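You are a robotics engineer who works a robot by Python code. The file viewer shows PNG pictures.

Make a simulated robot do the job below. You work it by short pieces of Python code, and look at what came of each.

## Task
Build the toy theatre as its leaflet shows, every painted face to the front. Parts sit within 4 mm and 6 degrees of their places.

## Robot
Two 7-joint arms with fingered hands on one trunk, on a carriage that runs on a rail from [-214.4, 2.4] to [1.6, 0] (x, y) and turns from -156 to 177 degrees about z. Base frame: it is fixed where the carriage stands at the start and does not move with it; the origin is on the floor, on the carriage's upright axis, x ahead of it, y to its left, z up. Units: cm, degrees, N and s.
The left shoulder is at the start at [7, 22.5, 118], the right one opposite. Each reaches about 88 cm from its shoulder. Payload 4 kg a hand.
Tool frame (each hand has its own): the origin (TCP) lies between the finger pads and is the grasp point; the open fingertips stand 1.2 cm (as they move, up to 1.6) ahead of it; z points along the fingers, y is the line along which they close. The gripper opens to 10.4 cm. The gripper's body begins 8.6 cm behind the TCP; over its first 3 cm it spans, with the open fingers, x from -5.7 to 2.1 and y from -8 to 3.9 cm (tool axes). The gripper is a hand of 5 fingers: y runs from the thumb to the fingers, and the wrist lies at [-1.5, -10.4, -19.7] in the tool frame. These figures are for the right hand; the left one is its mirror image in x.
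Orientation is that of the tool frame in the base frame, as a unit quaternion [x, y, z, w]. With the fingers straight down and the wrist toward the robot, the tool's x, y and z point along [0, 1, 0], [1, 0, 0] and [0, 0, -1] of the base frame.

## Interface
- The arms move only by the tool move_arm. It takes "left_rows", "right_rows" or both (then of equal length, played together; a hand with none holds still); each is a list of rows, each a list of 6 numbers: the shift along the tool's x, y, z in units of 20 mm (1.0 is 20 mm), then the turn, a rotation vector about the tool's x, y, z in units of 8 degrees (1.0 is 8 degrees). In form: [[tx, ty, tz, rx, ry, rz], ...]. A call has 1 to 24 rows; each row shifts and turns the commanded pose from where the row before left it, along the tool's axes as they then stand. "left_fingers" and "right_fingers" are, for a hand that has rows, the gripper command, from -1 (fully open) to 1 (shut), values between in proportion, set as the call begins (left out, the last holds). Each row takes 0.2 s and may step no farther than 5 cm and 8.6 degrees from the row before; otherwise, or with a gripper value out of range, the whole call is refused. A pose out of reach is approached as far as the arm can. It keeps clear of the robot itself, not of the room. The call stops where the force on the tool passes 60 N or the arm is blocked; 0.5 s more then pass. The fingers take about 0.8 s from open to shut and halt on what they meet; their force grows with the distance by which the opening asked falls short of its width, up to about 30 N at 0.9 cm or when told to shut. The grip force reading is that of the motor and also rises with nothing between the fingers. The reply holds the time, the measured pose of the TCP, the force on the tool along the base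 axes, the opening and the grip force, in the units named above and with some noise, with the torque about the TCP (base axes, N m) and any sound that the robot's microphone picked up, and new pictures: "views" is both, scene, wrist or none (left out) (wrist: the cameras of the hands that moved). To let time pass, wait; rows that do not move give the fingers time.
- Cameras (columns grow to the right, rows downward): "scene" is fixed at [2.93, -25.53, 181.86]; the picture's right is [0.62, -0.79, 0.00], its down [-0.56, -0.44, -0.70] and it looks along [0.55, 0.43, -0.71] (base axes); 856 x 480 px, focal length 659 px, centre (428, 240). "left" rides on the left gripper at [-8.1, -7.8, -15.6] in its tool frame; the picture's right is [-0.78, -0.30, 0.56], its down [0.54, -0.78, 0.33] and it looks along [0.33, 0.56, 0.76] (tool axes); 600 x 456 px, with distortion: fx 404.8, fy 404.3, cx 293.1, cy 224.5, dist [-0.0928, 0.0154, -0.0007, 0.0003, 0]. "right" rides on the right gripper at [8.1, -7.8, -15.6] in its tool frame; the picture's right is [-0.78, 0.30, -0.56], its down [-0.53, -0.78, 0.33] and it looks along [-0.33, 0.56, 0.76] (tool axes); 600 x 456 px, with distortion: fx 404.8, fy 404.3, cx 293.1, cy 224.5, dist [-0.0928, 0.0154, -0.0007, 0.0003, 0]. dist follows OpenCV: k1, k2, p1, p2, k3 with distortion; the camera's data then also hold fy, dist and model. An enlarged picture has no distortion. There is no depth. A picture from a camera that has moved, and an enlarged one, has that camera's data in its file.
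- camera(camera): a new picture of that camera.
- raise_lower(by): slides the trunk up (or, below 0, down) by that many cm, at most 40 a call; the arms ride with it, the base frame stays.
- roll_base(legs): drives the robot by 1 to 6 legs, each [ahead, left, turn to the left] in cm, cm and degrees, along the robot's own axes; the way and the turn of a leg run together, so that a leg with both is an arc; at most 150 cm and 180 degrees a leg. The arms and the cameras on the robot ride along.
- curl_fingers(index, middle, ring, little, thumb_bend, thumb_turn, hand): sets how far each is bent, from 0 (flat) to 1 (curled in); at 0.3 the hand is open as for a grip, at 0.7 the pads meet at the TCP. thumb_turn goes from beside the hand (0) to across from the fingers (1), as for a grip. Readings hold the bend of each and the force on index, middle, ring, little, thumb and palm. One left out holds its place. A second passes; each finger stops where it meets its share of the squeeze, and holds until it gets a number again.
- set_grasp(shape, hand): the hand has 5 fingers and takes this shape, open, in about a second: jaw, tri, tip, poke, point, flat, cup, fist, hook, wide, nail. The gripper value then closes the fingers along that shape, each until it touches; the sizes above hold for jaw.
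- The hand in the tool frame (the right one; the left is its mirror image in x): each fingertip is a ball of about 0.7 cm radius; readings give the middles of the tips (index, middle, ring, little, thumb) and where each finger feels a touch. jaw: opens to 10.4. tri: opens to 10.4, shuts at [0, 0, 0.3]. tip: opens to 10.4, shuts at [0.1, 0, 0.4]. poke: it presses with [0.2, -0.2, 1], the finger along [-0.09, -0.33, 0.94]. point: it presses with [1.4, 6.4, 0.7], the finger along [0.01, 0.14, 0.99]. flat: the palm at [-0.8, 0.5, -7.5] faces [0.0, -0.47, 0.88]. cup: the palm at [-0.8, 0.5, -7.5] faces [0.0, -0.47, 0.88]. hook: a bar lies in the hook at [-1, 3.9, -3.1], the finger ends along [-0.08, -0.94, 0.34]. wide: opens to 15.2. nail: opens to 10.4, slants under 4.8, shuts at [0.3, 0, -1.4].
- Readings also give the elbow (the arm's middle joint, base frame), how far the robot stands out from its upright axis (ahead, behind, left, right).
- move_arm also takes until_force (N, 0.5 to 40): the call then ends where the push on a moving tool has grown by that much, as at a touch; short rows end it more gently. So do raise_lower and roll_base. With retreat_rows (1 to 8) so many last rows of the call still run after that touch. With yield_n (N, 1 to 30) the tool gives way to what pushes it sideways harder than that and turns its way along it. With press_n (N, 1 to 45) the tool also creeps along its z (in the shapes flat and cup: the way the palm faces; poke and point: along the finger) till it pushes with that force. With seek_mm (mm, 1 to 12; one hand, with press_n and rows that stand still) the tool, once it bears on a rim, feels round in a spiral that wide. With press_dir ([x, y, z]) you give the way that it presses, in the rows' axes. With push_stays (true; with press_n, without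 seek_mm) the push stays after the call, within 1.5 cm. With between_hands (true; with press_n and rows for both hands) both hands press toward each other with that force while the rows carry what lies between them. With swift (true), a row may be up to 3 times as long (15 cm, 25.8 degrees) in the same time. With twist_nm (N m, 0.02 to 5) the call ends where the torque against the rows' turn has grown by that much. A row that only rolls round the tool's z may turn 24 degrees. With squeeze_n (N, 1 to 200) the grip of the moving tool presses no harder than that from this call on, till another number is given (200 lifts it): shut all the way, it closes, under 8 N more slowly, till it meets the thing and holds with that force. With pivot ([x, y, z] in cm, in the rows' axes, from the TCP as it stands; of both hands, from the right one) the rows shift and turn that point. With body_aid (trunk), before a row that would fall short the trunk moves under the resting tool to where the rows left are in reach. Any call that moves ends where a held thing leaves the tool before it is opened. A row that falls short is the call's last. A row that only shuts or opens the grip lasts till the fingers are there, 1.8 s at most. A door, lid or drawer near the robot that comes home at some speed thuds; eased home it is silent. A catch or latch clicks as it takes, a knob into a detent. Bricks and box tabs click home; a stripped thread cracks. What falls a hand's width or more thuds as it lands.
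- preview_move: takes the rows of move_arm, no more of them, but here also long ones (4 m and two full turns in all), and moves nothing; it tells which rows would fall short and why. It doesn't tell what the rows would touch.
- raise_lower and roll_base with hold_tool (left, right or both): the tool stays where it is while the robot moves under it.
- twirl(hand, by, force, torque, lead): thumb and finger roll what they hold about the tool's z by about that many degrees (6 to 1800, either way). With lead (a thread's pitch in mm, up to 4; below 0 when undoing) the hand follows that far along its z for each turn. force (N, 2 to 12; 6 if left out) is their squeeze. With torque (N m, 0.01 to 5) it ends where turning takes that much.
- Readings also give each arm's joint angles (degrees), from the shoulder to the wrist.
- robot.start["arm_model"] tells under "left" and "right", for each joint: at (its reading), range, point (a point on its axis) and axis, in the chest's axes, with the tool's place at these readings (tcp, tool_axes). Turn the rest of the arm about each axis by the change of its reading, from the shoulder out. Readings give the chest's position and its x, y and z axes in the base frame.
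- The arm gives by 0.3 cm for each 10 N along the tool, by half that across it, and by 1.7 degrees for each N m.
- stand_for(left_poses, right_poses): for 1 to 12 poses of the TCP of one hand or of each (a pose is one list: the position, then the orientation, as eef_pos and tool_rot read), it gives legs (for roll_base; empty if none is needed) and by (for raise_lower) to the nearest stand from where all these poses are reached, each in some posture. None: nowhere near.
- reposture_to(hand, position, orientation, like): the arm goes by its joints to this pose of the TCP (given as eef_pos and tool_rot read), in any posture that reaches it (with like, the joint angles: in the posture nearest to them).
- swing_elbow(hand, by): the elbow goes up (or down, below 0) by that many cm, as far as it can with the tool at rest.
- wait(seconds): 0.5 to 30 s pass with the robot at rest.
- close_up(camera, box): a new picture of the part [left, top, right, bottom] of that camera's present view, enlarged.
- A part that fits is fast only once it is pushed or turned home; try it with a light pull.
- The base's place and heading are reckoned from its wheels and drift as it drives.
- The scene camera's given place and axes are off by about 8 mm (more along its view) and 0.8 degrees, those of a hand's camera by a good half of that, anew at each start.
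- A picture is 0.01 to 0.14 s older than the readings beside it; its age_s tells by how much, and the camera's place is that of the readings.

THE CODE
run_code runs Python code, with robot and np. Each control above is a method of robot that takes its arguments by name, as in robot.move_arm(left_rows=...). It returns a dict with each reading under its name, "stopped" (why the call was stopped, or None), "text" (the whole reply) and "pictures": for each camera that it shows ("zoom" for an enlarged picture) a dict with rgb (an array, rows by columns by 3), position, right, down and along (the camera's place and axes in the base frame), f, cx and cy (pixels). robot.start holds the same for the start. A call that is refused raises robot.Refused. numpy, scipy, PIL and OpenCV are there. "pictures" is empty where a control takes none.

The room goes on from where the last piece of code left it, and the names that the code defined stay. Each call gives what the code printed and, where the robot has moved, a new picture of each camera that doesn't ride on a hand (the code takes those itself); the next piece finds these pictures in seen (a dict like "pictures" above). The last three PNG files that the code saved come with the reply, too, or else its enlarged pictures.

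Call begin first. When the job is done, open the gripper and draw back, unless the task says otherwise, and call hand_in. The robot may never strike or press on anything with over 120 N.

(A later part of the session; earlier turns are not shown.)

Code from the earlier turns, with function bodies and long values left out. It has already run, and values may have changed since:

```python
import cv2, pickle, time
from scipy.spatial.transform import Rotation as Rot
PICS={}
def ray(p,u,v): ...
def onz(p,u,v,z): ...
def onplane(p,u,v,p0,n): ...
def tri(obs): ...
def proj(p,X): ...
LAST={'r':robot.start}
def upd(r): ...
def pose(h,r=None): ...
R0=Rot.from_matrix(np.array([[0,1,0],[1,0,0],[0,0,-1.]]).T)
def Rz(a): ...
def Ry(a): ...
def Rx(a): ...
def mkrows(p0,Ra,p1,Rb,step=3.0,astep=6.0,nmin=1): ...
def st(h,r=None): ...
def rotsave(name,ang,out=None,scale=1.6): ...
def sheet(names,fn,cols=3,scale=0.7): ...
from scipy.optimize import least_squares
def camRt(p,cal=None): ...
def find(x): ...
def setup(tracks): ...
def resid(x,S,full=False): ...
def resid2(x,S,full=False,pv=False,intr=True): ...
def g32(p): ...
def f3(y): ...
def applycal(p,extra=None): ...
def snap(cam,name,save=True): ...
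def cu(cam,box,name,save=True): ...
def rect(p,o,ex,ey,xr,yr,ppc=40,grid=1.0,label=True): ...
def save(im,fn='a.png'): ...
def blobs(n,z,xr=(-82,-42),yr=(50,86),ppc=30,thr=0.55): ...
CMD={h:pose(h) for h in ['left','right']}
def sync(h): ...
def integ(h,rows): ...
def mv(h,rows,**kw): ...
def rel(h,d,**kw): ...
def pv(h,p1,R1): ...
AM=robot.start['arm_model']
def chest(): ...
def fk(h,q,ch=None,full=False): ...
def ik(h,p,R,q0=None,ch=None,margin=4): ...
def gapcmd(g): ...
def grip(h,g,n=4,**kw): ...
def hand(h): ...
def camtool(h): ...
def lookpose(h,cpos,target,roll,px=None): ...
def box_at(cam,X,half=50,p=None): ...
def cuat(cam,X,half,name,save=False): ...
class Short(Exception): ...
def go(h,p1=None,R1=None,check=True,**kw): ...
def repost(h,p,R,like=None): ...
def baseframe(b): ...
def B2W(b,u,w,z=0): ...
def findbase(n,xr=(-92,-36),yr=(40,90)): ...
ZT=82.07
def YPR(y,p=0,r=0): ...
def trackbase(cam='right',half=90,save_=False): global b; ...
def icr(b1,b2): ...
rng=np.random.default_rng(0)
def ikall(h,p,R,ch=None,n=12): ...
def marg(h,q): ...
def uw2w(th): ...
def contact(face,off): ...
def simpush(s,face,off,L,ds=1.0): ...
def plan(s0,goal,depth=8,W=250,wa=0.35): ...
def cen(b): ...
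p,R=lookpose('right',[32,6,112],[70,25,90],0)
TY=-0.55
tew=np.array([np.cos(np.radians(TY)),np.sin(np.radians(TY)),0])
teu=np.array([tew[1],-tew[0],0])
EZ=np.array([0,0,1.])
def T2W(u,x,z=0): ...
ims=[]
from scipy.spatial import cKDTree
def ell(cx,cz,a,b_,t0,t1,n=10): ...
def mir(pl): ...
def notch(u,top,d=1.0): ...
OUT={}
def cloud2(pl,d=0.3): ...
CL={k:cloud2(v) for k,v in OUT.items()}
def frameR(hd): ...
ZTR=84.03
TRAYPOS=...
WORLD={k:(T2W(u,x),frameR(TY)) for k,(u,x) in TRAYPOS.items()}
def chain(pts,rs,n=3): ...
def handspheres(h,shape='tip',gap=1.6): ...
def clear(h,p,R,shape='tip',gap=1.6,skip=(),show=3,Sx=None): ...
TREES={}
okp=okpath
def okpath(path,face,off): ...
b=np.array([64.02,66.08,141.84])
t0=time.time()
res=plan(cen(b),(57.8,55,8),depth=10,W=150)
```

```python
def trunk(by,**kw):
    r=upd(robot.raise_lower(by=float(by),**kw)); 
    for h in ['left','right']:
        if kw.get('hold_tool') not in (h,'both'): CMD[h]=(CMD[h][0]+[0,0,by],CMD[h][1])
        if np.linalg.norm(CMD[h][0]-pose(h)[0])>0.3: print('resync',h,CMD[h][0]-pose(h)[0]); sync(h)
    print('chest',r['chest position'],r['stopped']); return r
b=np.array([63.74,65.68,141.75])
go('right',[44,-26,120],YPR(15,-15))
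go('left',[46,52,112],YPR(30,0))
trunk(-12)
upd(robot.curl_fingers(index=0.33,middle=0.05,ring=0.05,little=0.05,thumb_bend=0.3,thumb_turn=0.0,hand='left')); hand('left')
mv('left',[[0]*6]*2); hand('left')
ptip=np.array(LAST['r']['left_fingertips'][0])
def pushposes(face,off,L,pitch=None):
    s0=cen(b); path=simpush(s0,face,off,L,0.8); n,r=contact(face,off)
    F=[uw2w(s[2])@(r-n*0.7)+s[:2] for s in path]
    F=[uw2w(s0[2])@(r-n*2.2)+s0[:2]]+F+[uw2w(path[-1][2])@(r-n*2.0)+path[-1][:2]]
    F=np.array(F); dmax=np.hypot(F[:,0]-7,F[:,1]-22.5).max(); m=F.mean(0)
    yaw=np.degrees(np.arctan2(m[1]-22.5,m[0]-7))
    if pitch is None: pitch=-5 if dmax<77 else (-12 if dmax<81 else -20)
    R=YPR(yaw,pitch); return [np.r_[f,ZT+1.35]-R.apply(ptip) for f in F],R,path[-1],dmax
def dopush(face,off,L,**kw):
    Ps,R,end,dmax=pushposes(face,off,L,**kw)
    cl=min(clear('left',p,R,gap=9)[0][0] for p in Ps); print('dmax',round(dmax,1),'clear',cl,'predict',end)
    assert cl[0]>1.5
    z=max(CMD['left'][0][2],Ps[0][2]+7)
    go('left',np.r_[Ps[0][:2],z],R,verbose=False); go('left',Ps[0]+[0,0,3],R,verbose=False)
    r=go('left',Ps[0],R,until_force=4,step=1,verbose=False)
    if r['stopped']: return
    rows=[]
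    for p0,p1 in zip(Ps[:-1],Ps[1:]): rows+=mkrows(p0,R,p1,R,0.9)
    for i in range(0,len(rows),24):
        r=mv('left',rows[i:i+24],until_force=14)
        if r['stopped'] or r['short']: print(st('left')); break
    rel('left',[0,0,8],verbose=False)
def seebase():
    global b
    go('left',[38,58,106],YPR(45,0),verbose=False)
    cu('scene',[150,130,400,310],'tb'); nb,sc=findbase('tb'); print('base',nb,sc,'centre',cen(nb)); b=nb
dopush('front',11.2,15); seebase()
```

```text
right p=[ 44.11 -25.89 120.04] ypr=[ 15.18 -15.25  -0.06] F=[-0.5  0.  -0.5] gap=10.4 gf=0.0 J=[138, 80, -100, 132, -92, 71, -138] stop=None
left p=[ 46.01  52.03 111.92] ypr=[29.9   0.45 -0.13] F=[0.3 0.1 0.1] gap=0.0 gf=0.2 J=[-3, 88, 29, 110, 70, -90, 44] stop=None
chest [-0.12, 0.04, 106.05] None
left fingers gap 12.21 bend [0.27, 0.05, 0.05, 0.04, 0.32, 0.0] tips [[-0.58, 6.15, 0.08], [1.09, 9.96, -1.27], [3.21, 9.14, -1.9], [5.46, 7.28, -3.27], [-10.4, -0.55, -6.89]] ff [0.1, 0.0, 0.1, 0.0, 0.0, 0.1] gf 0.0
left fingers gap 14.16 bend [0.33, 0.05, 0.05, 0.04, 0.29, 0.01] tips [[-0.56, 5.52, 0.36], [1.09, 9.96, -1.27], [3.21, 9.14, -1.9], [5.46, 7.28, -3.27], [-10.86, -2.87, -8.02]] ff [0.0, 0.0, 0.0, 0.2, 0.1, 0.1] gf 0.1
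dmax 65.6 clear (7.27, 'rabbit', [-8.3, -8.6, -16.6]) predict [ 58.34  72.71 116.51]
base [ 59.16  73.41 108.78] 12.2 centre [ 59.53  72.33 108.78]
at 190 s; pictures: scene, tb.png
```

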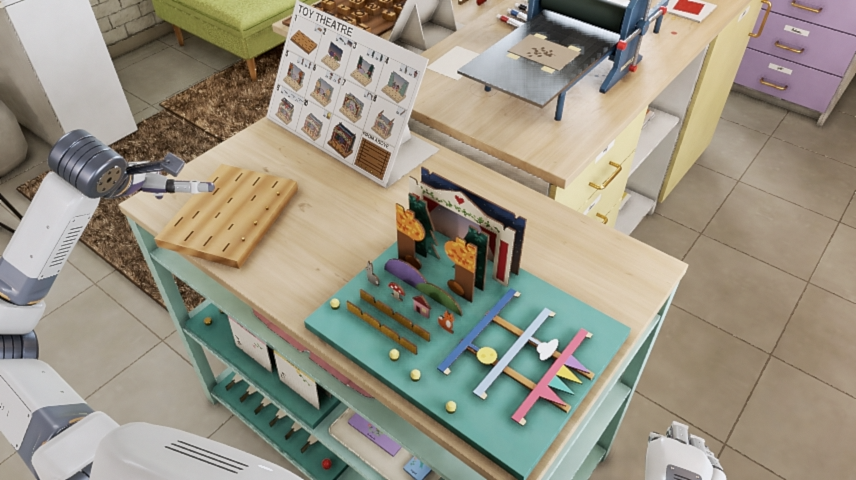

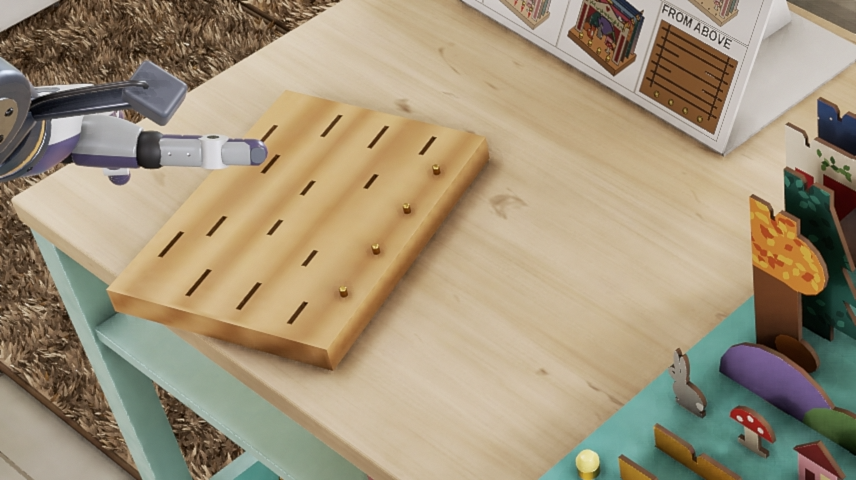

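```python
SXP=np.vstack([handspheres('left','tip',9),chain([(-2,-3,-9.5),(-10.9,-2.9,-8)],[1.6,0.9]),chain([(1.1,3.5,-7),(1.1,10,-1.3)],[.9,.9]),chain([(5,2.5,-8),(5.5,7.3,-3.3)],[.9,.9])])
def dopush(face,off,L,**kw):
    Ps,R,end,dmax=pushposes(face,off,L,**kw)
    cl=min(clear('left',p,R,Sx=SXP)[0][0] for p in Ps); print('push',face,off,L,'dmax',round(dmax,1),'clear',cl,'predict',end)
    assert cl[0]>1.5
    z=max(CMD['left'][0][2]-8,Ps[0][2]+7)
    go('left',np.r_[Ps[0][:2],z],R,verbose=False); go('left',Ps[0]+[0,0,3],R,verbose=False)
    r=go('left',Ps[0],R,until_force=4,step=1,verbose=False)
    if r['stopped']: return
    rows=[]
    for p0,p1 in zip(Ps[:-1],Ps[1:]): rows+=mkrows(p0,R,p1,R,0.9)
    for i in range(0,len(rows),24):
        r=mv('left',rows[i:i+24],until_force=14)
        if r['stopped'] or r['short']: print(st('left')); break
    rel('left',[0,0,8],verbose=False)
def okpath(path,face,off):
    if cen(b)[0]<60 and np.allclose(path[0],cen(b)): return okp(path[2:],face,off,86) and okp2(path[0],face,off)
    return okp(path,face,off,86)
def okp2(s,face,off):
    n,r=contact(face,off); f=uw2w(s[2])@(r-n*2)+s[:2]; return np.hypot(f[0]-7,f[1]-22.5)<86
RHO2=15.0**2
res=plan(cen(b),(57.8,55,8),depth=8,W=150)
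for r_ in res[2:]: print(round(r_[0],1),r_[1],r_[2])
```

```text
18.3 [58.41 56.96 54.3 ] [('back', 5.7, 16), ('front', 11.4, 11), ('back', 5.7, 11)]
5.5 [57.07 55.76 20.73] [('back', 5.7, 7), ('back', 5.7, 16), ('front', 11.4, 16), ('back', 11.4, 16)]
1.2 [58.05 54.7  10.34] [('back', 5.7, 16), ('back', 11.4, 7), ('front', 11.4, 16), ('back', 11.4, 16), ('left', 8.1, 4)]
0.2 [57.76 54.83  8.  ] [('back', 0.0, 11), ('back', 11.4, 16), ('front', 11.4, 11), ('right', 8.1, 16), ('left', 8.1, 16), ('back', 0.0, 4)]
at 190 s; pictures: none, as the robot has not moved
```

```python
dopush('back',5.7,14); seebase()
```

```text
push back 5.7 14 dmax 83.0 clear (15.06, 'rabbit', [-8.3, -8.6, -16.6]) predict [61.63 60.32 91.03]
OFF by 2.18 0.4 04, 0.0001, 1.0]]
left p=[61.92 70.8  81.84] ypr=[ 44.06 -19.89  -0.32] F=[0.2 4.3 2.5] gap=15.12 gf=2.0 J=[-63, 147, -26, 67, 165, 11, 25] stop=None
Traceback (most recent call last):
  File "code38", line 2, in <module>
    dopush('back',5.7,14); seebase()
                           ~~~~~~~^^
  File "code36", line 39, in seebase
    go('left',[38,58,106],YPR(45,0),verbose=False)
    ~~^^^^^^^^^^^^^^^^^^^^^^^^^^^^^^^^^^^^^^^^^^^^
  File "code23", line 7, in go
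    if 'every row is in reach' not in t[0]: raise Short(t[0])
                                            ^^^^^^^^^^^^^^^^^
Short: left hand would fall short: row 1, 2, 3 (row 1: joint 2, 5 at its end (1 is at the shoulder); short by 2.1 cm and 1.0 degrees; another posture of the arm reaches the last pose; with body_aid the robot looks for a place from which the rows are in reach)
at 203 s; pictures: scene
```

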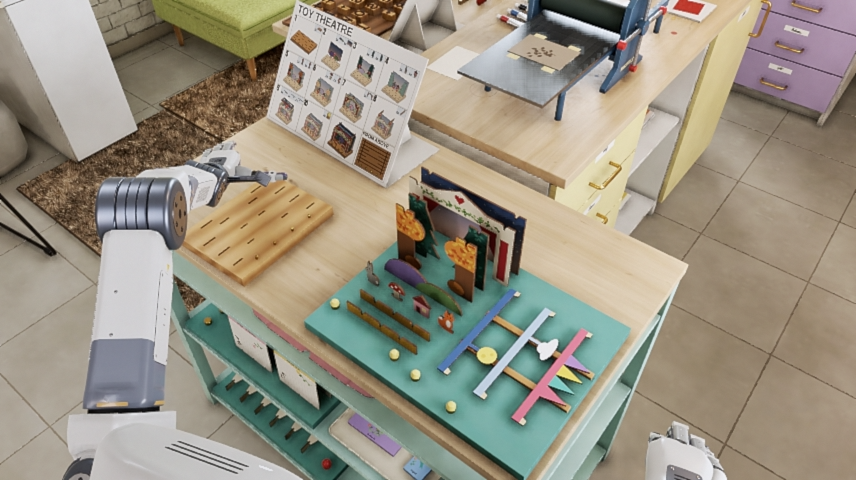

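```python
print(st('left'),LAST['r']['left_elbow'],LAST['r']['chest position'])
def postures(h,p,R,ch=None,n=14):
    "distinct solutions, pulled toward mid-range"
    rg=np.array(AM[h]['range']); mid=rg.mean(1); half=(rg[:,1]-rg[:,0])/2; out=[]
    seeds=[np.array(LAST['r'][h+'_joint angles'])]+[rng.uniform(rg[:,0],rg[:,1]) for _ in range(n)]
    for s_ in seeds:
        def f(q):
            pp,RR=fk(h,q,ch); return np.r_[(pp-p)*3,np.degrees((RR.inv()*R).as_rotvec())*1.5,((q-mid)/half)**3*0.6]
        s=least_squares(f,np.clip(s_,rg[:,0]+2.1,rg[:,1]-2.1),bounds=(rg[:,0]+2,rg[:,1]-2),max_nfev=80)
        if np.linalg.norm(s.fun[:6])<0.6 and all(np.abs(s.x-o[1]).max()>12 for o in out): out.append((s.cost,s.x,fk(h,s.x,ch,True)[2][3]))
    out.sort(key=lambda z:z[0]); return out
for c_,q,el in postures('left',np.array([50,62,104.]),YPR(45,-10)): print(round(c_,3),q.round(),el)
```

```text
left p=[62.21 70.59 89.65] ypr=[ 43.27 -19.69  -0.28] F=[ 0.6  0.5 -0.8] gap=14.9 gf=0.1 J=[-51, 147, -28, 69, 160, 4, 24] stop=None [29.86, 41.65, 122.34] [-0.02, 0.02, 105.9]
0.015 [  7. 108.   2.  96.  72. -68.  56.] [  7.56  54.76 116.85]
0.037 [ 73.  85. -44.  96.  55. -88.  46.] [ 11.35  56.29 106.06]
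0.05 [   7.  115.   -4.   96. -103.   61. -122.] [  7.21  53.35 120.36]
0.054 [ 96.  -2.  69.  96. -63. -79. -49.] [ 40.73  23.38 110.35]
0.098 [111.  -5.  84.  96. 105.  64. 125.] [ 38.76  21.5  118.08]
0.106 [  98.   87.  -71.   96. -124.   86. -133.] [ 10.82  56.34 107.07]
at 203 s; pictures: none, as the robot has not moved
```

```python
rel('left',[0,0,6],check=False)
q,e=ik('left',np.array([50,62,104.]),YPR(45,-10),[35,70,-15,96,45,-75,45]);print(q,e)
repost('left',np.array([50,62,104.]),YPR(45,-10),q)
seebase()
res=plan(cen(b),(57.8,55,8),depth=8,W=150)
for r_ in res[2:]: print(round(r_[0],1),r_[1],r_[2])
```

```text
OFF by 2.23 1.3 01, 0.0001, 1.0]]
left p=[62.18 70.79 93.63] ypr=[ 42.97 -19.26  -0.41] F=[-0.7 -0.4 -0.5] gap=14.9 gf=0.1 J=[-46, 146, -28, 68, 157, -2, 23] stop=None
[ 47.82  78.53 -11.82  95.58  47.78 -94.15  40.89] 0.000518982470454889
left p=[ 50.06  62.   104.04] ypr=[ 45.15 -10.14   0.09] F=[-0.5  0.  -0.3] gap=14.94 gf=0.0 J=[48, 80, -13, 96, 49, -93, 42] stop=None
base [60.56 65.63 91.11] 13.4 centre [60.58 64.48 91.11]
5.9 [58.64 59.45 11.98] [('back', 11.4, 16), ('front', 11.4, 16), ('back', 11.4, 11)]
0.7 [58.19 54.89  7.09] [('back', 11.4, 16), ('front', 11.4, 16), ('left', 8.1, 7), ('back', 5.7, 11)]
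at 210 s; pictures: scene, tb.png
```

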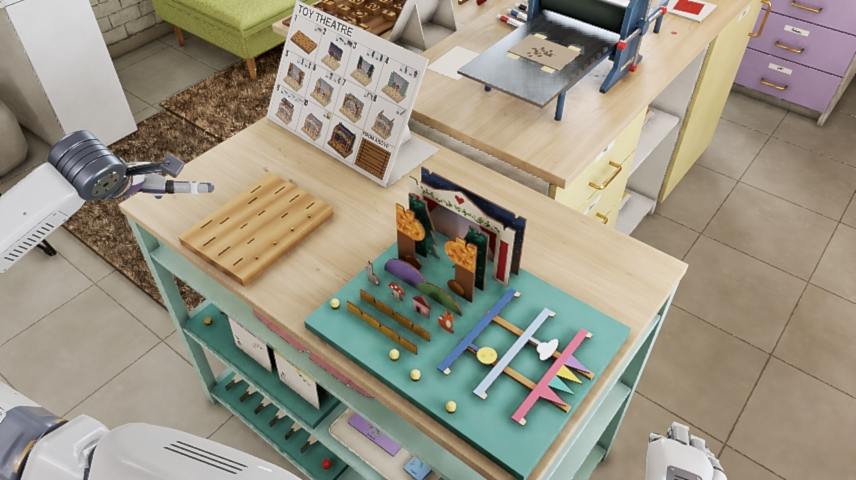

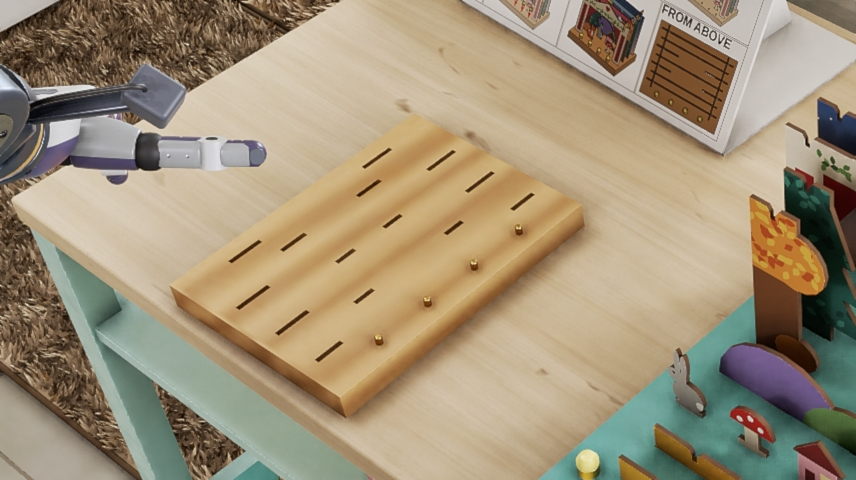

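```python
def pvpath(h,poses):
    p0,Ra=CMD[h]; rows=[]
    for p,R in poses: rows+=mkrows(p0,Ra,p,R,1000,1000); p0,Ra=p,R
    return robot.preview_move(**{h+'_rows':rows})['text'].split('\n')[0]
def dopush(face,off,L,**kw):
    Ps,R,end,dmax=pushposes(face,off,L,**kw)
    cl=min(clear('left',p,R,Sx=SXP)[0][0] for p in Ps); print('push',face,off,L,'dmax',round(dmax,1),'clear',cl,'predict',end)
    assert cl[0]>1.5
    z=Ps[0][2]+7
    t=pvpath('left',[(np.r_[Ps[0][:2],z],R)]+[(p,R) for p in Ps[::2]]+[(Ps[-1]+[0,0,8],R)])
    if 'every row' not in t: raise Short(t)
    go('left',np.r_[Ps[0][:2],z],R,verbose=False); go('left',Ps[0]+[0,0,3],R,verbose=False)
    r=go('left',Ps[0],R,until_force=4,step=1)
    if r['stopped']: return
    rows=[]
    for p0,p1 in zip(Ps[:-1],Ps[1:]): rows+=mkrows(p0,R,p1,R,0.9)
    for i in range(0,len(rows),24):
        r=mv('left',rows[i:i+24],until_force=14)
        if r['stopped'] or r['short']: break
    print(st('left'))
    rel('left',[0,0,8],verbose=False)
dopush('back',11.0,16,pitch=-25); seebase()
res=plan(cen(b),(57.8,55,8),depth=8,W=150)
for r_ in res[1:]: print(round(r_[0],1),r_[1],r_[2])
```

```text
push back 11.0 16 dmax 84.1 clear (3.85, 'rabbit', [-8.3, -8.6, -16.6]) predict [58.18 54.47 61.96]
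left p=[66.84 74.17 81.41] ypr=[ 33.86 -25.09   0.3 ] F=[ 0.3 -0.1  0.2] gap=15.03 gf=0.0 J=[50, 57, -30, 44, 41, -31, 19] stop=None
left p=[68.81 57.12 81.63] ypr=[ 34.02 -25.21   0.06] F=[0.1 0.5 2.9] gap=15.1 gf=1.3 J=[39, 54, -29, 77, 15, -52, 52] stop=None
base [58.89 57.18 62.8 ] 13.2 centre [58.37 56.16 62.8 ]
7.3 [55.56 60.42  3.91] [('front', 11.4, 16), ('back', 11.4, 16)]
1.0 [57.78 54.11  8.22] [('front', 11.4, 16), ('back', 5.7, 11), ('left', 8.1, 7)]
at 228 s; pictures: scene, tb.png
```

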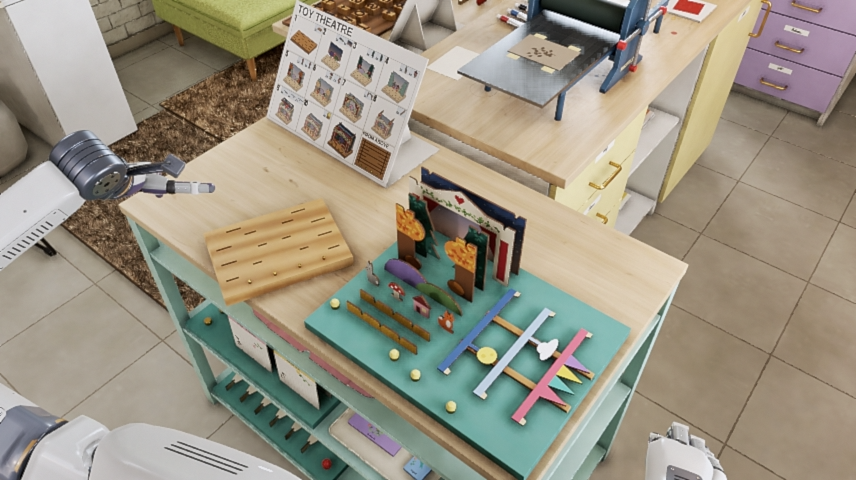

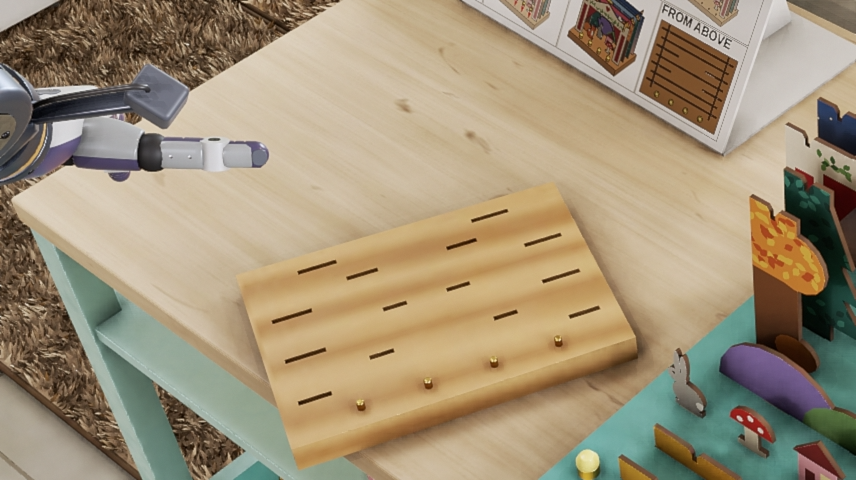

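```python
dopush('front',11.0,15); seebase()
res=plan(cen(b),(57.8,55,8),depth=8,W=150)
for r_ in res[0:]: print(round(r_[0],1),r_[1],r_[2])
```

```text
push front 11.0 15 dmax 61.3 clear (11.72, 'rail1', [-10.9, -2.9, -8.0]) predict [64.69 63.47 35.47]
left p=[38.78 47.16 83.22] ypr=[43.19 -5.07 -0.18] F=[-0.6 -0.2  0.2] gap=15.07 gf=0.2 J=[39, 106, -55, 136, 43, -68, 95] stop=None
left p=[44.36 62.21 83.19] ypr=[43.19 -5.07 -0.18] F=[ 0.  -0.6  0.4] gap=14.79 gf=0.1 J=[36, 104, -54, 106, 55, -49, 71] stop=None
base [64.98 63.04 31.82] 13.2 centre [64.   62.44 31.82]
6.1 [57.55 59.87 11.58] [('back', 11.4, 11)]
1.2 [57.08 55.31  6.69] [('left', 8.1, 7), ('back', 5.7, 11)]
0.6 [58.19 55.27  8.39] [('back', 11.4, 11), ('left', 8.1, 4), ('left', -8.1, 2)]
at 243 s; pictures: scene, tb.png
```

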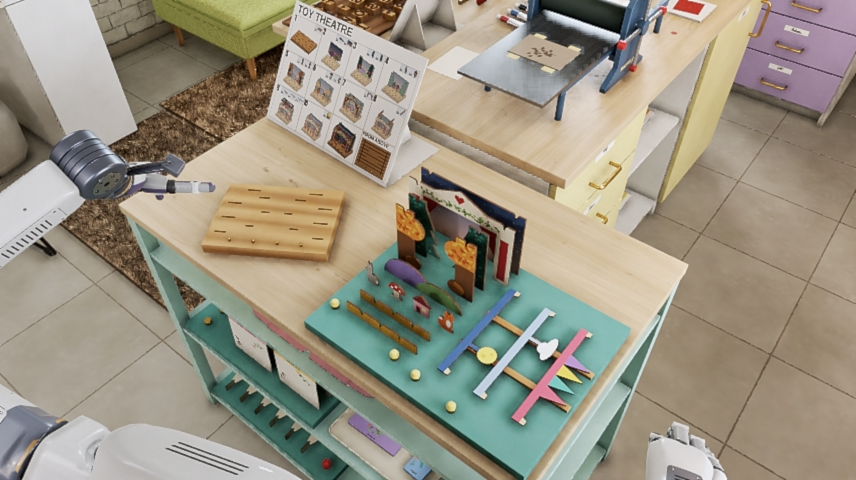

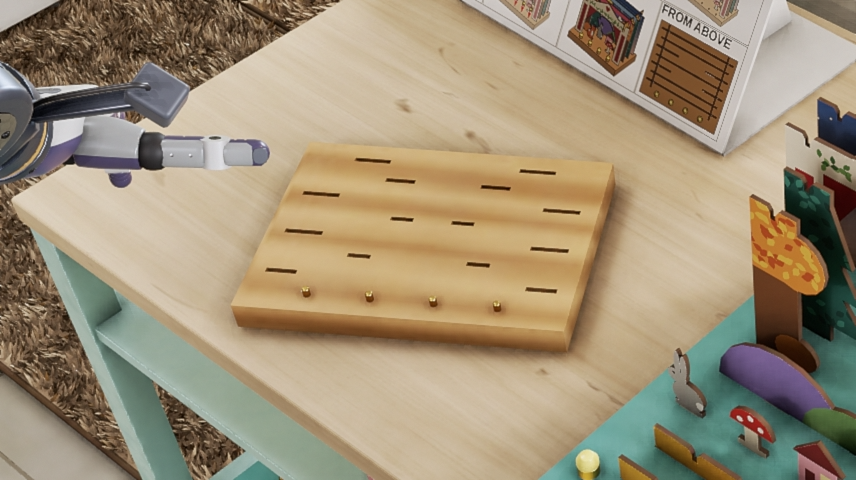

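```python
GOAL=(58.2,56.3,10)
res=plan(cen(b),GOAL,depth=4,W=300)
for r_ in res[0:]: print(round(r_[0],1),r_[1],r_[2])
dopush('back',7.0,9,pitch=-22); seebase()
res=plan(cen(b),GOAL,depth=4,W=300)
for r_ in res[0:]: print(round(r_[0],1),r_[1],r_[2])
```

```text
4.2 [57.55 59.87 11.58] [('back', 11.4, 11)]
0.9 [58.18 56.2   7.74] [('back', 11.4, 11), ('left', 4.05, 4)]
push back 7.0 9 dmax 81.5 clear (5.24, 'rabbit', [-10.9, -2.9, -8.0]) predict [57.33 59.29 18.65]
left p=[73.02 60.61 81.69] ypr=[ 29.08 -22.08  -0.26] F=[-0.1 -0.1  0.3] gap=14.79 gf=0.0 J=[49, 46, -23, 56, 25, -44, 27] stop=None
left p=[65.69 54.34 81.81] ypr=[ 29.18 -21.94  -0.23] F=[ 0.2 -0.5 -0.7] gap=14.9 gf=0.0 J=[31, 56, -20, 87, 21, -56, 45] stop=None
base [59.18 60.21 16.26] 12.8 centre [58.08 59.89 16.26]
0.9 [58.78 56.88  9.87] [('left', 8.1, 4)]
at 258 s; pictures: scene, tb.png
```

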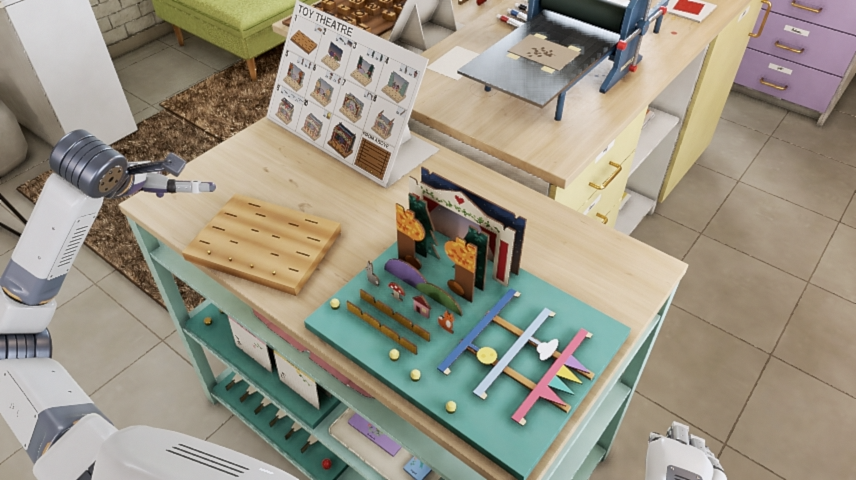

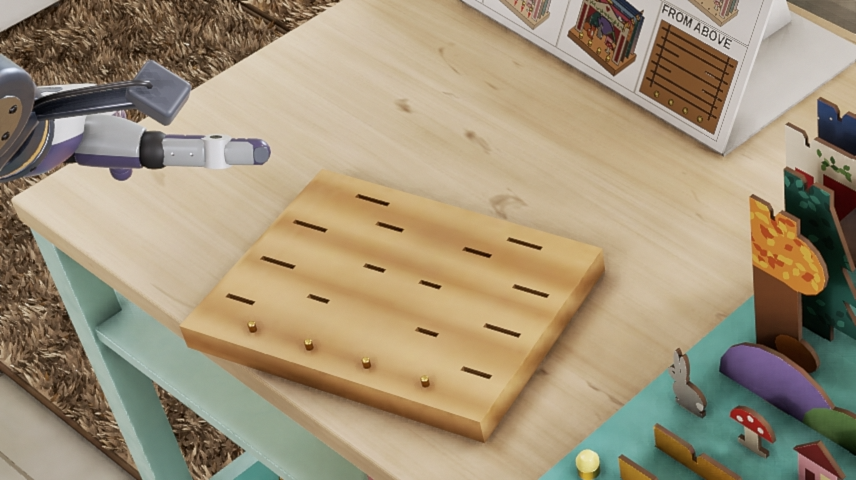

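```python
dopush('left',7.0,5,pitch=-20); seebase()
trunk(12)
```

```text
push left 7.0 5 dmax 76.0 clear (16.2, 'rabbit', [-8.3, -8.6, -16.6]) predict [58.97 55.89  8.94]
left p=[56.3  73.13 81.88] ypr=[ 42.54 -20.12   0.04] F=[0.3 0.4 0.9] gap=14.91 gf=0.0 J=[16, 64, 2, 74, 31, -50, 36] stop=None
left p=[59.31 68.65 81.96] ypr=[ 42.46 -20.06  -0.1 ] F=[-0.2  0.9  0.2] gap=14.99 gf=0.1 J=[22, 60, -2, 78, 24, -56, 39] stop=None
base [59.83 57.43  9.72] 12.7 centre [58.69 57.23  9.72]
chest [0.06, -0.1, 117.36] None
at 272 s; pictures: scene, tb.png
```

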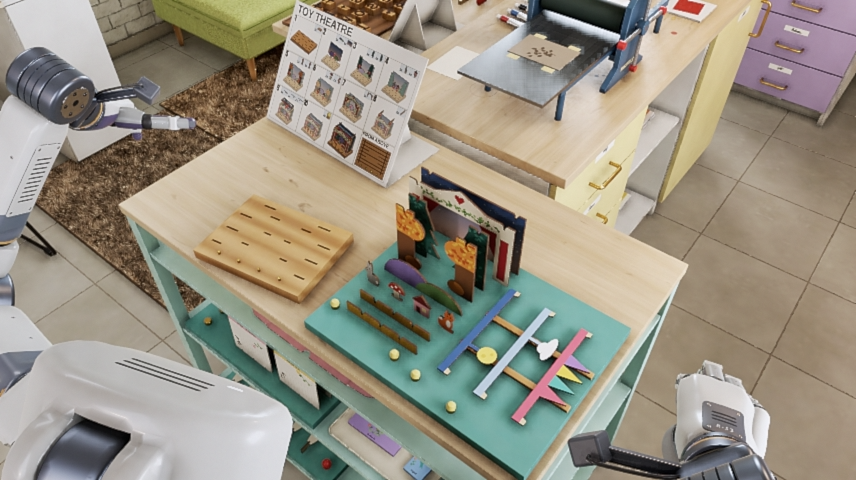

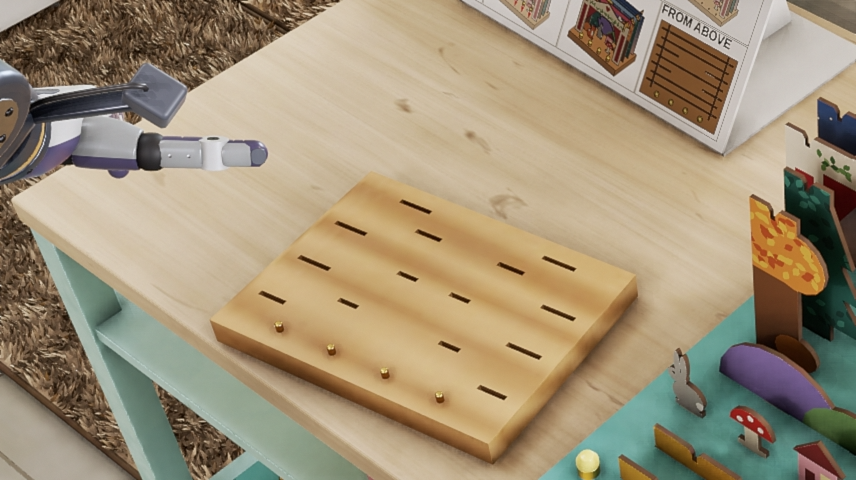

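```python
def gpose(part,u,z,pitch=0,roll=0,W=None):
    "TCP pose so that the pads' contact (tool z=+0.38) lies at (u,z) of the part; roll>0 leans the hand to the part's right"
    o,Rk=W or WORLD[part]; hd=np.degrees(np.arctan2(*Rk.apply([0,1,0])[[1,0]]))
    R=Rk*frameR(0).inv()*Rx(roll)*Ry(pitch)*R0
    return o+Rk.apply([u,0,z])-R.apply([0,0,0.38]),R
for u in [-1,0,0.5]:
  for pitch in [0,-4]:
    for roll in [0,10]:
        p,R=gpose('hills',u,2.9,pitch,roll)
        print(u,pitch,roll,[clear('left',p+[0,0,dz],R,'tri',g,['hills'],1)[0][0] for dz,g in [(0,1.5),(2.5,1.5),(5,1.5)]])
```

```text
-1 0 0 [(-0.35, 'treeL', [0.9, 3.5, -8.2]), (-0.33, 'treeL', [0.9, 4.0, -4.9]), (-0.35, 'treeL', [0.9, 3.8, -2.5])]
-1 0 10 [(-0.22, 'treeL', [2.9, 3.0, -8.3]), (0.08, 'treeL', [2.8, 2.8, -6.8]), (0.16, 'treeL', [0.9, 3.8, -2.5])]
-1 -4 0 [(-0.12, 'treeL', [0.9, 3.8, -6.6]), (-0.38, 'treeL', [0.9, 4.0, -4.9]), (-0.34, 'treeL', [0.9, 3.8, -2.5])]
-1 -4 10 [(0.26, 'treeR', [-1.2, 3.2, -8.2]), (0.47, 'treeR', [-1.2, 3.3, -6.6]), (0.21, 'treeL', [0.9, 3.8, -2.5])]
0 0 0 [(-0.27, 'treeL', [2.9, 3.0, -8.3]), (-0.03, 'treeL', [2.8, 2.8, -6.8]), (0.37, 'treeR', [-1.0, 3.4, -3.3])]
0 0 10 [(-0.53, 'treeR', [-1.2, 3.2, -8.2]), (-0.51, 'treeR', [-1.2, 3.3, -6.6]), (-0.21, 'treeR', [-1.0, 3.4, -3.3])]
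0 -4 0 [(0.33, 'treeL', [2.9, 3.0, -8.3]), (0.48, 'treeL', [2.8, 2.8, -6.8]), (0.47, 'treeR', [-1.0, 3.4, -3.3])]
0 -4 10 [(-0.01, 'treeR', [-1.2, 3.3, -6.6]), (-0.14, 'treeR', [-1.1, 3.3, -4.9]), (-0.07, 'treeR', [-1.0, 3.4, -3.3])]
0.5 0 0 [(-0.26, 'treeL', [2.9, 3.0, -8.3]), (-0.14, 'treeR', [-1.1, 3.3, -4.9]), (-0.1, 'treeR', [-1.0, 3.4, -3.3])]
0.5 0 10 [(-0.56, 'treeR', [-1.2, 3.3, -6.6]), (-0.57, 'treeR', [-1.1, 3.3, -4.9]), (-0.56, 'treeR', [-1.0, 3.4, -3.3])]
0.5 -4 0 [(0.26, 'treeR', [-1.2, 3.3, -6.6]), (0.1, 'treeR', [-1.1, 3.3, -4.9]), (0.05, 'treeR', [-1.0, 3.4, -3.3])]
0.5 -4 10 [(-0.05, 'treeR', [-1.2, 3.3, -6.6]), (-0.18, 'treeR', [-1.1, 3.3, -4.9]), (-0.32, 'treeR', [-1.0, 3.4, -3.3])]
at 272 s; pictures: none, as the robot has not moved
```

```python
upd(robot.set_grasp(shape='tri',hand='left')); grip('left',1.5); hand('left')
pg,Rg=gpose('hills',0.1,2.8,-5,0); print(pg)
for c_,q,el in postures('left',pg,Rg): print(round(c_,3),q.round(),el)
go('left',[52,32,112],Rg)
ph=pg+[-1.5,0,4.2]
print([clear('left',ph+[0,0,dz],Rg,'tri',1.5,[],1)[0][0] for dz in [0,2,4,6,8,10]])
go('left',ph+[0,0,14],Rg)
print(pvpath('left',[(ph,Rg),(pg,Rg)]))
go('left',ph,Rg,until_force=3,step=2); print(LAST['r']['left_elbow'])
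cuat('left',pg,110,'a',True); cuat('scene',pg+[0,0,4],60,'b',True)
```

```text
left tri gap 1.33 bend [0.64, 0.65, 0.95, 0.96, 0.65, 1.0] tips [[-0.85, 1.4, 0.34], [0.88, 1.44, 0.44], [2.57, -0.71, -5.62], [3.67, -0.86, -6.15], [-0.07, -1.47, 0.31]] ff [0.1, 0.1, 0.1, 0.1, 0.0, 0.1] gf 0.1
[67.02 25.08 87.21]
0.005 [ 60.  46. -65.  90.  41. -60.  46.] [ 28.99  45.57 105.49]
0.012 [ 41.  33. -32.  90.  28. -72.  27.] [27.3  39.84 96.28]
0.087 [  81.   48.  -96.   90. -133.   50. -120.] [ 30.77  46.48 113.29]
left p=[ 51.99  32.03 112.1 ] ypr=[-0.4  -4.94 -0.06] F=[-0.5 -0.2  0.2] gap=1.4 gf=0.2 J=[-19, 117, 30, 118, 86, -55, 50] stop=None
[(1.0, 'hills', [0.9, 1.4, 0.4]), (1.5, 'treeL', [0.9, 4.3, -3.3]), (2.13, 'treeL', [0.9, 3.3, -1.6]), (2.8, 'treeR', [-1.0, 2.6, -0.8]), (3.86, 'treeR', [-0.9, 2.2, -0.4]), (4.81, 'treeR', [-0.9, 2.2, -0.4])]
left p=[ 65.44  25.02 105.55] ypr=[-0.4  -4.94 -0.06] F=[ 0.  -0.5  0.3] gap=1.4 gf=0.0 J=[-46, 141, 37, 96, 85, -38, 59] stop=None
left hand would fall short: row 2 (row 2: joint 1, 2 at its end (1 is at the shoulder); short by 0.9 cm and 0.0 degrees; another posture of the arm reaches the last pose; with body_aid the robot looks for a place from which the rows are in reach)
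left p=[65.49 25.08 91.47] ypr=[-0.4  -4.94 -0.06] F=[-0.2  0.5  0.3] gap=1.4 gf=0.0 J=[-64, 142, 37, 96, 56, -33, 82] stop=None
[32.31, 42.72, 128.12]
at 286 s; pictures: scene, a.png, b.png
```

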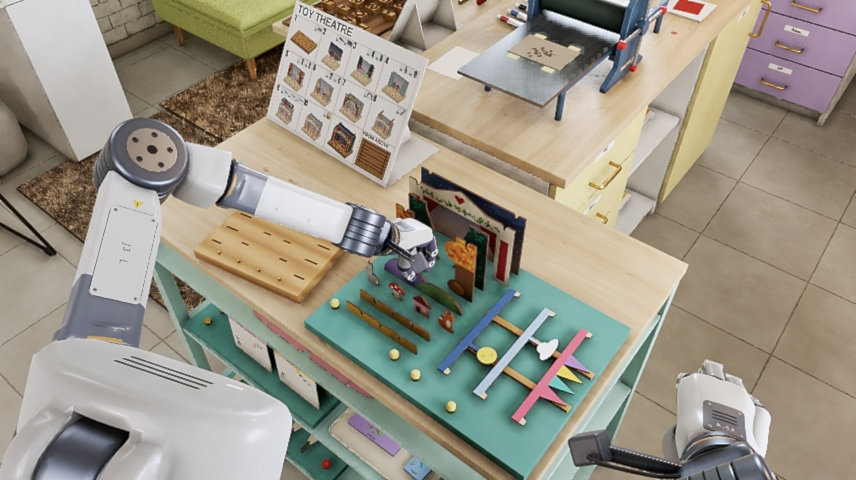

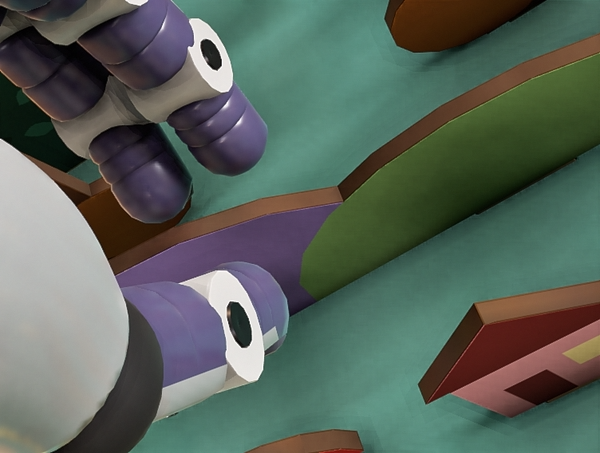

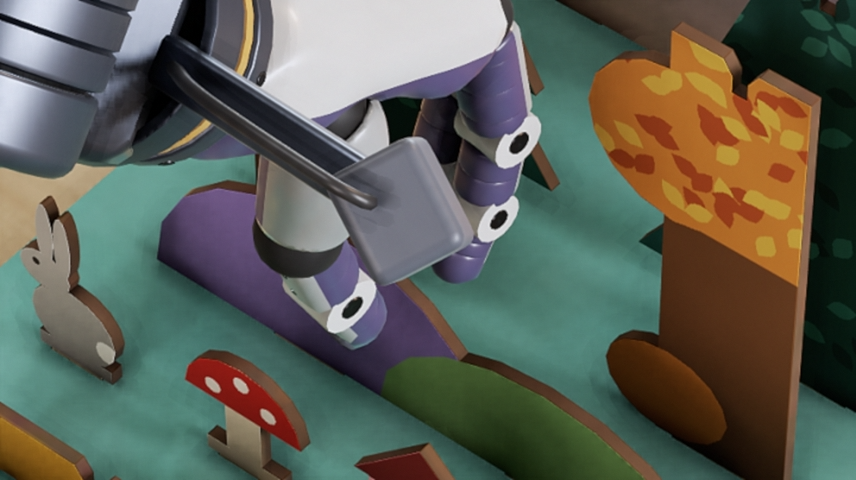

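```python
go('left',ph+[0,0,14],Rg)
pf=np.array([55,27,112.])
go('left',pf,Rg)
def repo(h,p,R,like):
    q,e=ik(h,np.array(p,float),R,like); assert e<0.2,(q,e); return repost(h,np.array(p,float),R,q)
repo('left',pf,Rg,[70,46,-65,110,45,-80,46])
go('left',ph+[0,0,14],Rg)
print(pvpath('left',[(ph,Rg),(pg,Rg)]))
go('left',ph,Rg,until_force=3,step=2); print(LAST['r']['left_elbow'],CMD['left'][0])
```

```text
left p=[ 65.39  25.04 105.55] ypr=[-0.4  -4.94 -0.06] F=[0.  0.2 0.6] gap=1.4 gf=0.1 J=[-48, 140, 41, 96, 83, -41, 59] stop=None
left p=[ 55.    27.18 112.18] ypr=[-0.24 -5.02  0.01] F=[-0.1 -0.1 -0.2] gap=1.4 gf=0.0 J=[-29, 126, 39, 115, 85, -53, 58] stop=None
left p=[ 55.01  26.85 111.97] ypr=[-0.4  -4.94 -0.23] F=[0.7 0.1 0. ] gap=1.4 gf=0.1 J=[78, 59, -51, 115, 64, -92, 47] stop=None
left p=[ 65.51  25.15 105.34] ypr=[-0.49 -5.03  0.02] F=[ 0.5 -0.1  0.9] gap=1.4 gf=0.1 J=[74, 47, -56, 96, 52, -81, 40] stop=None
every row is in reach
left p=[65.64 25.15 91.45] ypr=[-0.41 -5.02  0.02] F=[-0.1 -0.4  0.6] gap=1.4 gf=0.1 J=[60, 48, -61, 96, 42, -66, 46] stop=None
[28.29, 46.39, 106.43] [65.52 25.08 91.41]
at 301 s; pictures: scene
```

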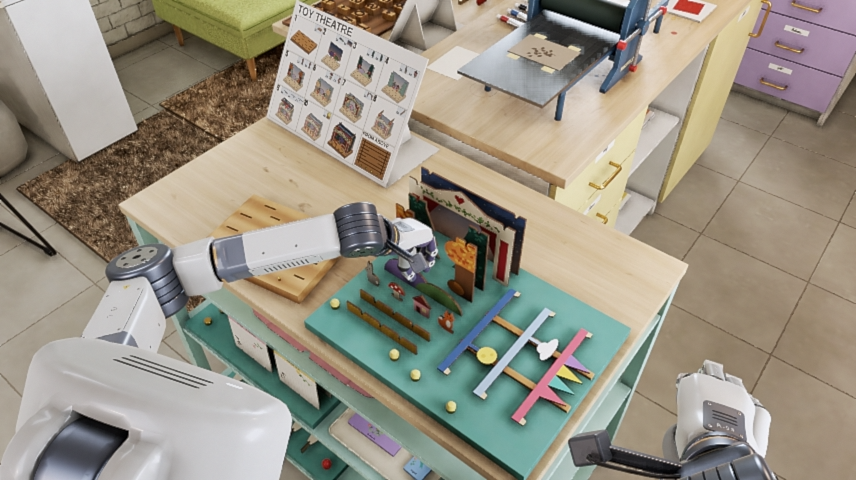

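```python
go('left',pg+[0,0,3.6],Rg,until_force=2.5,step=1,verbose=False)
go('left',pg,Rg,until_force=2.5,step=1); hand('left')
def draw(p,pts,col=(255,0,0),closed=True,im=None):
    if isinstance(p,str): p=PICS[p]
    im=p['rgb'].copy() if im is None else im
    uv=((proj(p,pts)-0.5)*16).round().astype(np.int32); cv2.polylines(im,[uv],closed,col,1,cv2.LINE_AA,4); return im
def outline(part,W=None,w=-0.2,pl=None):
    o,Rk=W or WORLD[part]; pl=np.array(OUT[part] if pl is None else pl,float); return o+Rk.apply(np.c_[pl[:,0],np.full(len(pl),w),pl[:,1]])
cuat('left',pg,110,'t'); save(draw('t',outline('hills')))
```

```text
left p=[67.14 25.24 87.24] ypr=[-0.49 -5.03  0.02] F=[ 0.5  0.1 -0.8] gap=1.4 gf=0.0 J=[58, 45, -63, 90, 40, -61, 46] stop=None
left tri gap 1.4 bend [0.64, 0.64, 0.95, 0.96, 0.65, 1.0] tips [[-0.85, 1.4, 0.34], [1.01, 1.56, 0.34], [2.57, -0.71, -5.62], [3.67, -0.86, -6.15], [-0.07, -1.47, 0.31]] ff [0.0, 0.0, 0.0, 0.0, 0.0, 0.1] gf 0.0
at 304 s; pictures: scene, a.png
```

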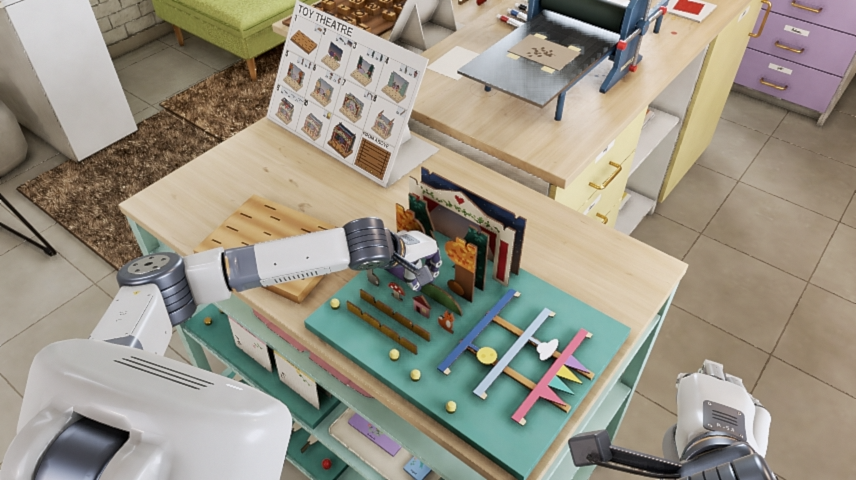

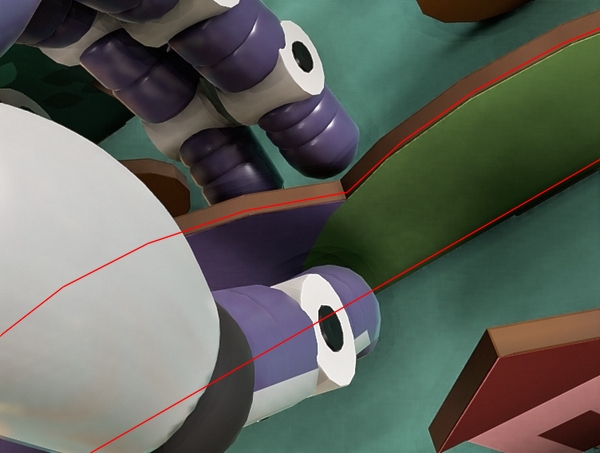

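```python
rel('left',[0,0,-0.2],verbose=False)
grip('left',0,6,squeeze_n=18); print(st('left')); hand('left')
for i in range(3):
    rel('left',[0,0,0.8],step=0.4,until_force=12); hand('left')
    if LAST['r']['stopped']: break
cuat('left',pg+[0,-2,1],110,'a',True)
```

```text
left p=[67.05 25.18 86.95] ypr=[-0.4  -5.03 -0.14] F=[-0.4  0.1 -0.2] gap=0.01 gf=18.0 J=[58, 45, -63, 90, 39, -61, 46] stop=None
left tri gap 0.01 bend [0.7, 0.7, 1.0, 1.0, 0.7, 1.0] tips [[-0.92, 0.61, 0.38], [1.04, 0.76, 0.35], [2.46, -0.57, -6.4], [3.61, -0.67, -6.92], [0.08, -0.79, 0.3]] ff [9.5, 7.7, 0.1, 0.1, 17.7, 0.0] gf 18.0
left p=[66.87 25.14 87.76] ypr=[-0.4  -5.03 -0.14] F=[-0.8 -1.8 -1.3] gap=0.01 gf=17.5 J=[58, 46, -63, 91, 40, -62, 45] stop=None
left tri gap 0.01 bend [0.7, 0.7, 1.0, 1.0, 0.7, 1.0] tips [[-0.92, 0.61, 0.38], [1.04, 0.76, 0.35], [2.49, -0.5, -6.44], [3.69, -0.52, -6.97], [0.08, -0.79, 0.3]] ff [9.5, 7.8, 0.0, 0.0, 17.6, 0.0] gf 17.5
left p=[67.09 25.15 88.58] ypr=[-0.48 -5.03 -0.14] F=[ 0.8 -0.3 -0.1] gap=0.01 gf=17.7 J=[59, 46, -62, 91, 41, -62, 45] stop=None
left tri gap 0.01 bend [0.7, 0.7, 1.0, 1.0, 0.7, 1.0] tips [[-0.92, 0.61, 0.38], [1.04, 0.76, 0.35], [2.49, -0.5, -6.44], [3.69, -0.52, -6.97], [0.08, -0.79, 0.3]] ff [9.3, 8.0, 0.1, 0.0, 17.5, 0.0] gf 17.7
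left p=[67.19 25.19 89.46] ypr=[-0.49 -5.11  0.1 ] F=[-0.8 -0.1  0.6] gap=0.01 gf=17.6 J=[60, 46, -62, 91, 41, -63, 45] stop=None
left tri gap 0.01 bend [0.7, 0.7, 1.0, 1.0, 0.7, 1.0] tips [[-0.92, 0.61, 0.38], [1.04, 0.76, 0.35], [2.49, -0.5, -6.44], [3.69, -0.52, -6.97], [0.08, -0.79, 0.3]] ff [9.1, 8.3, 0.0, 0.1, 17.5, 0.0] gf 17.6
at 309 s; pictures: scene, a.png
```

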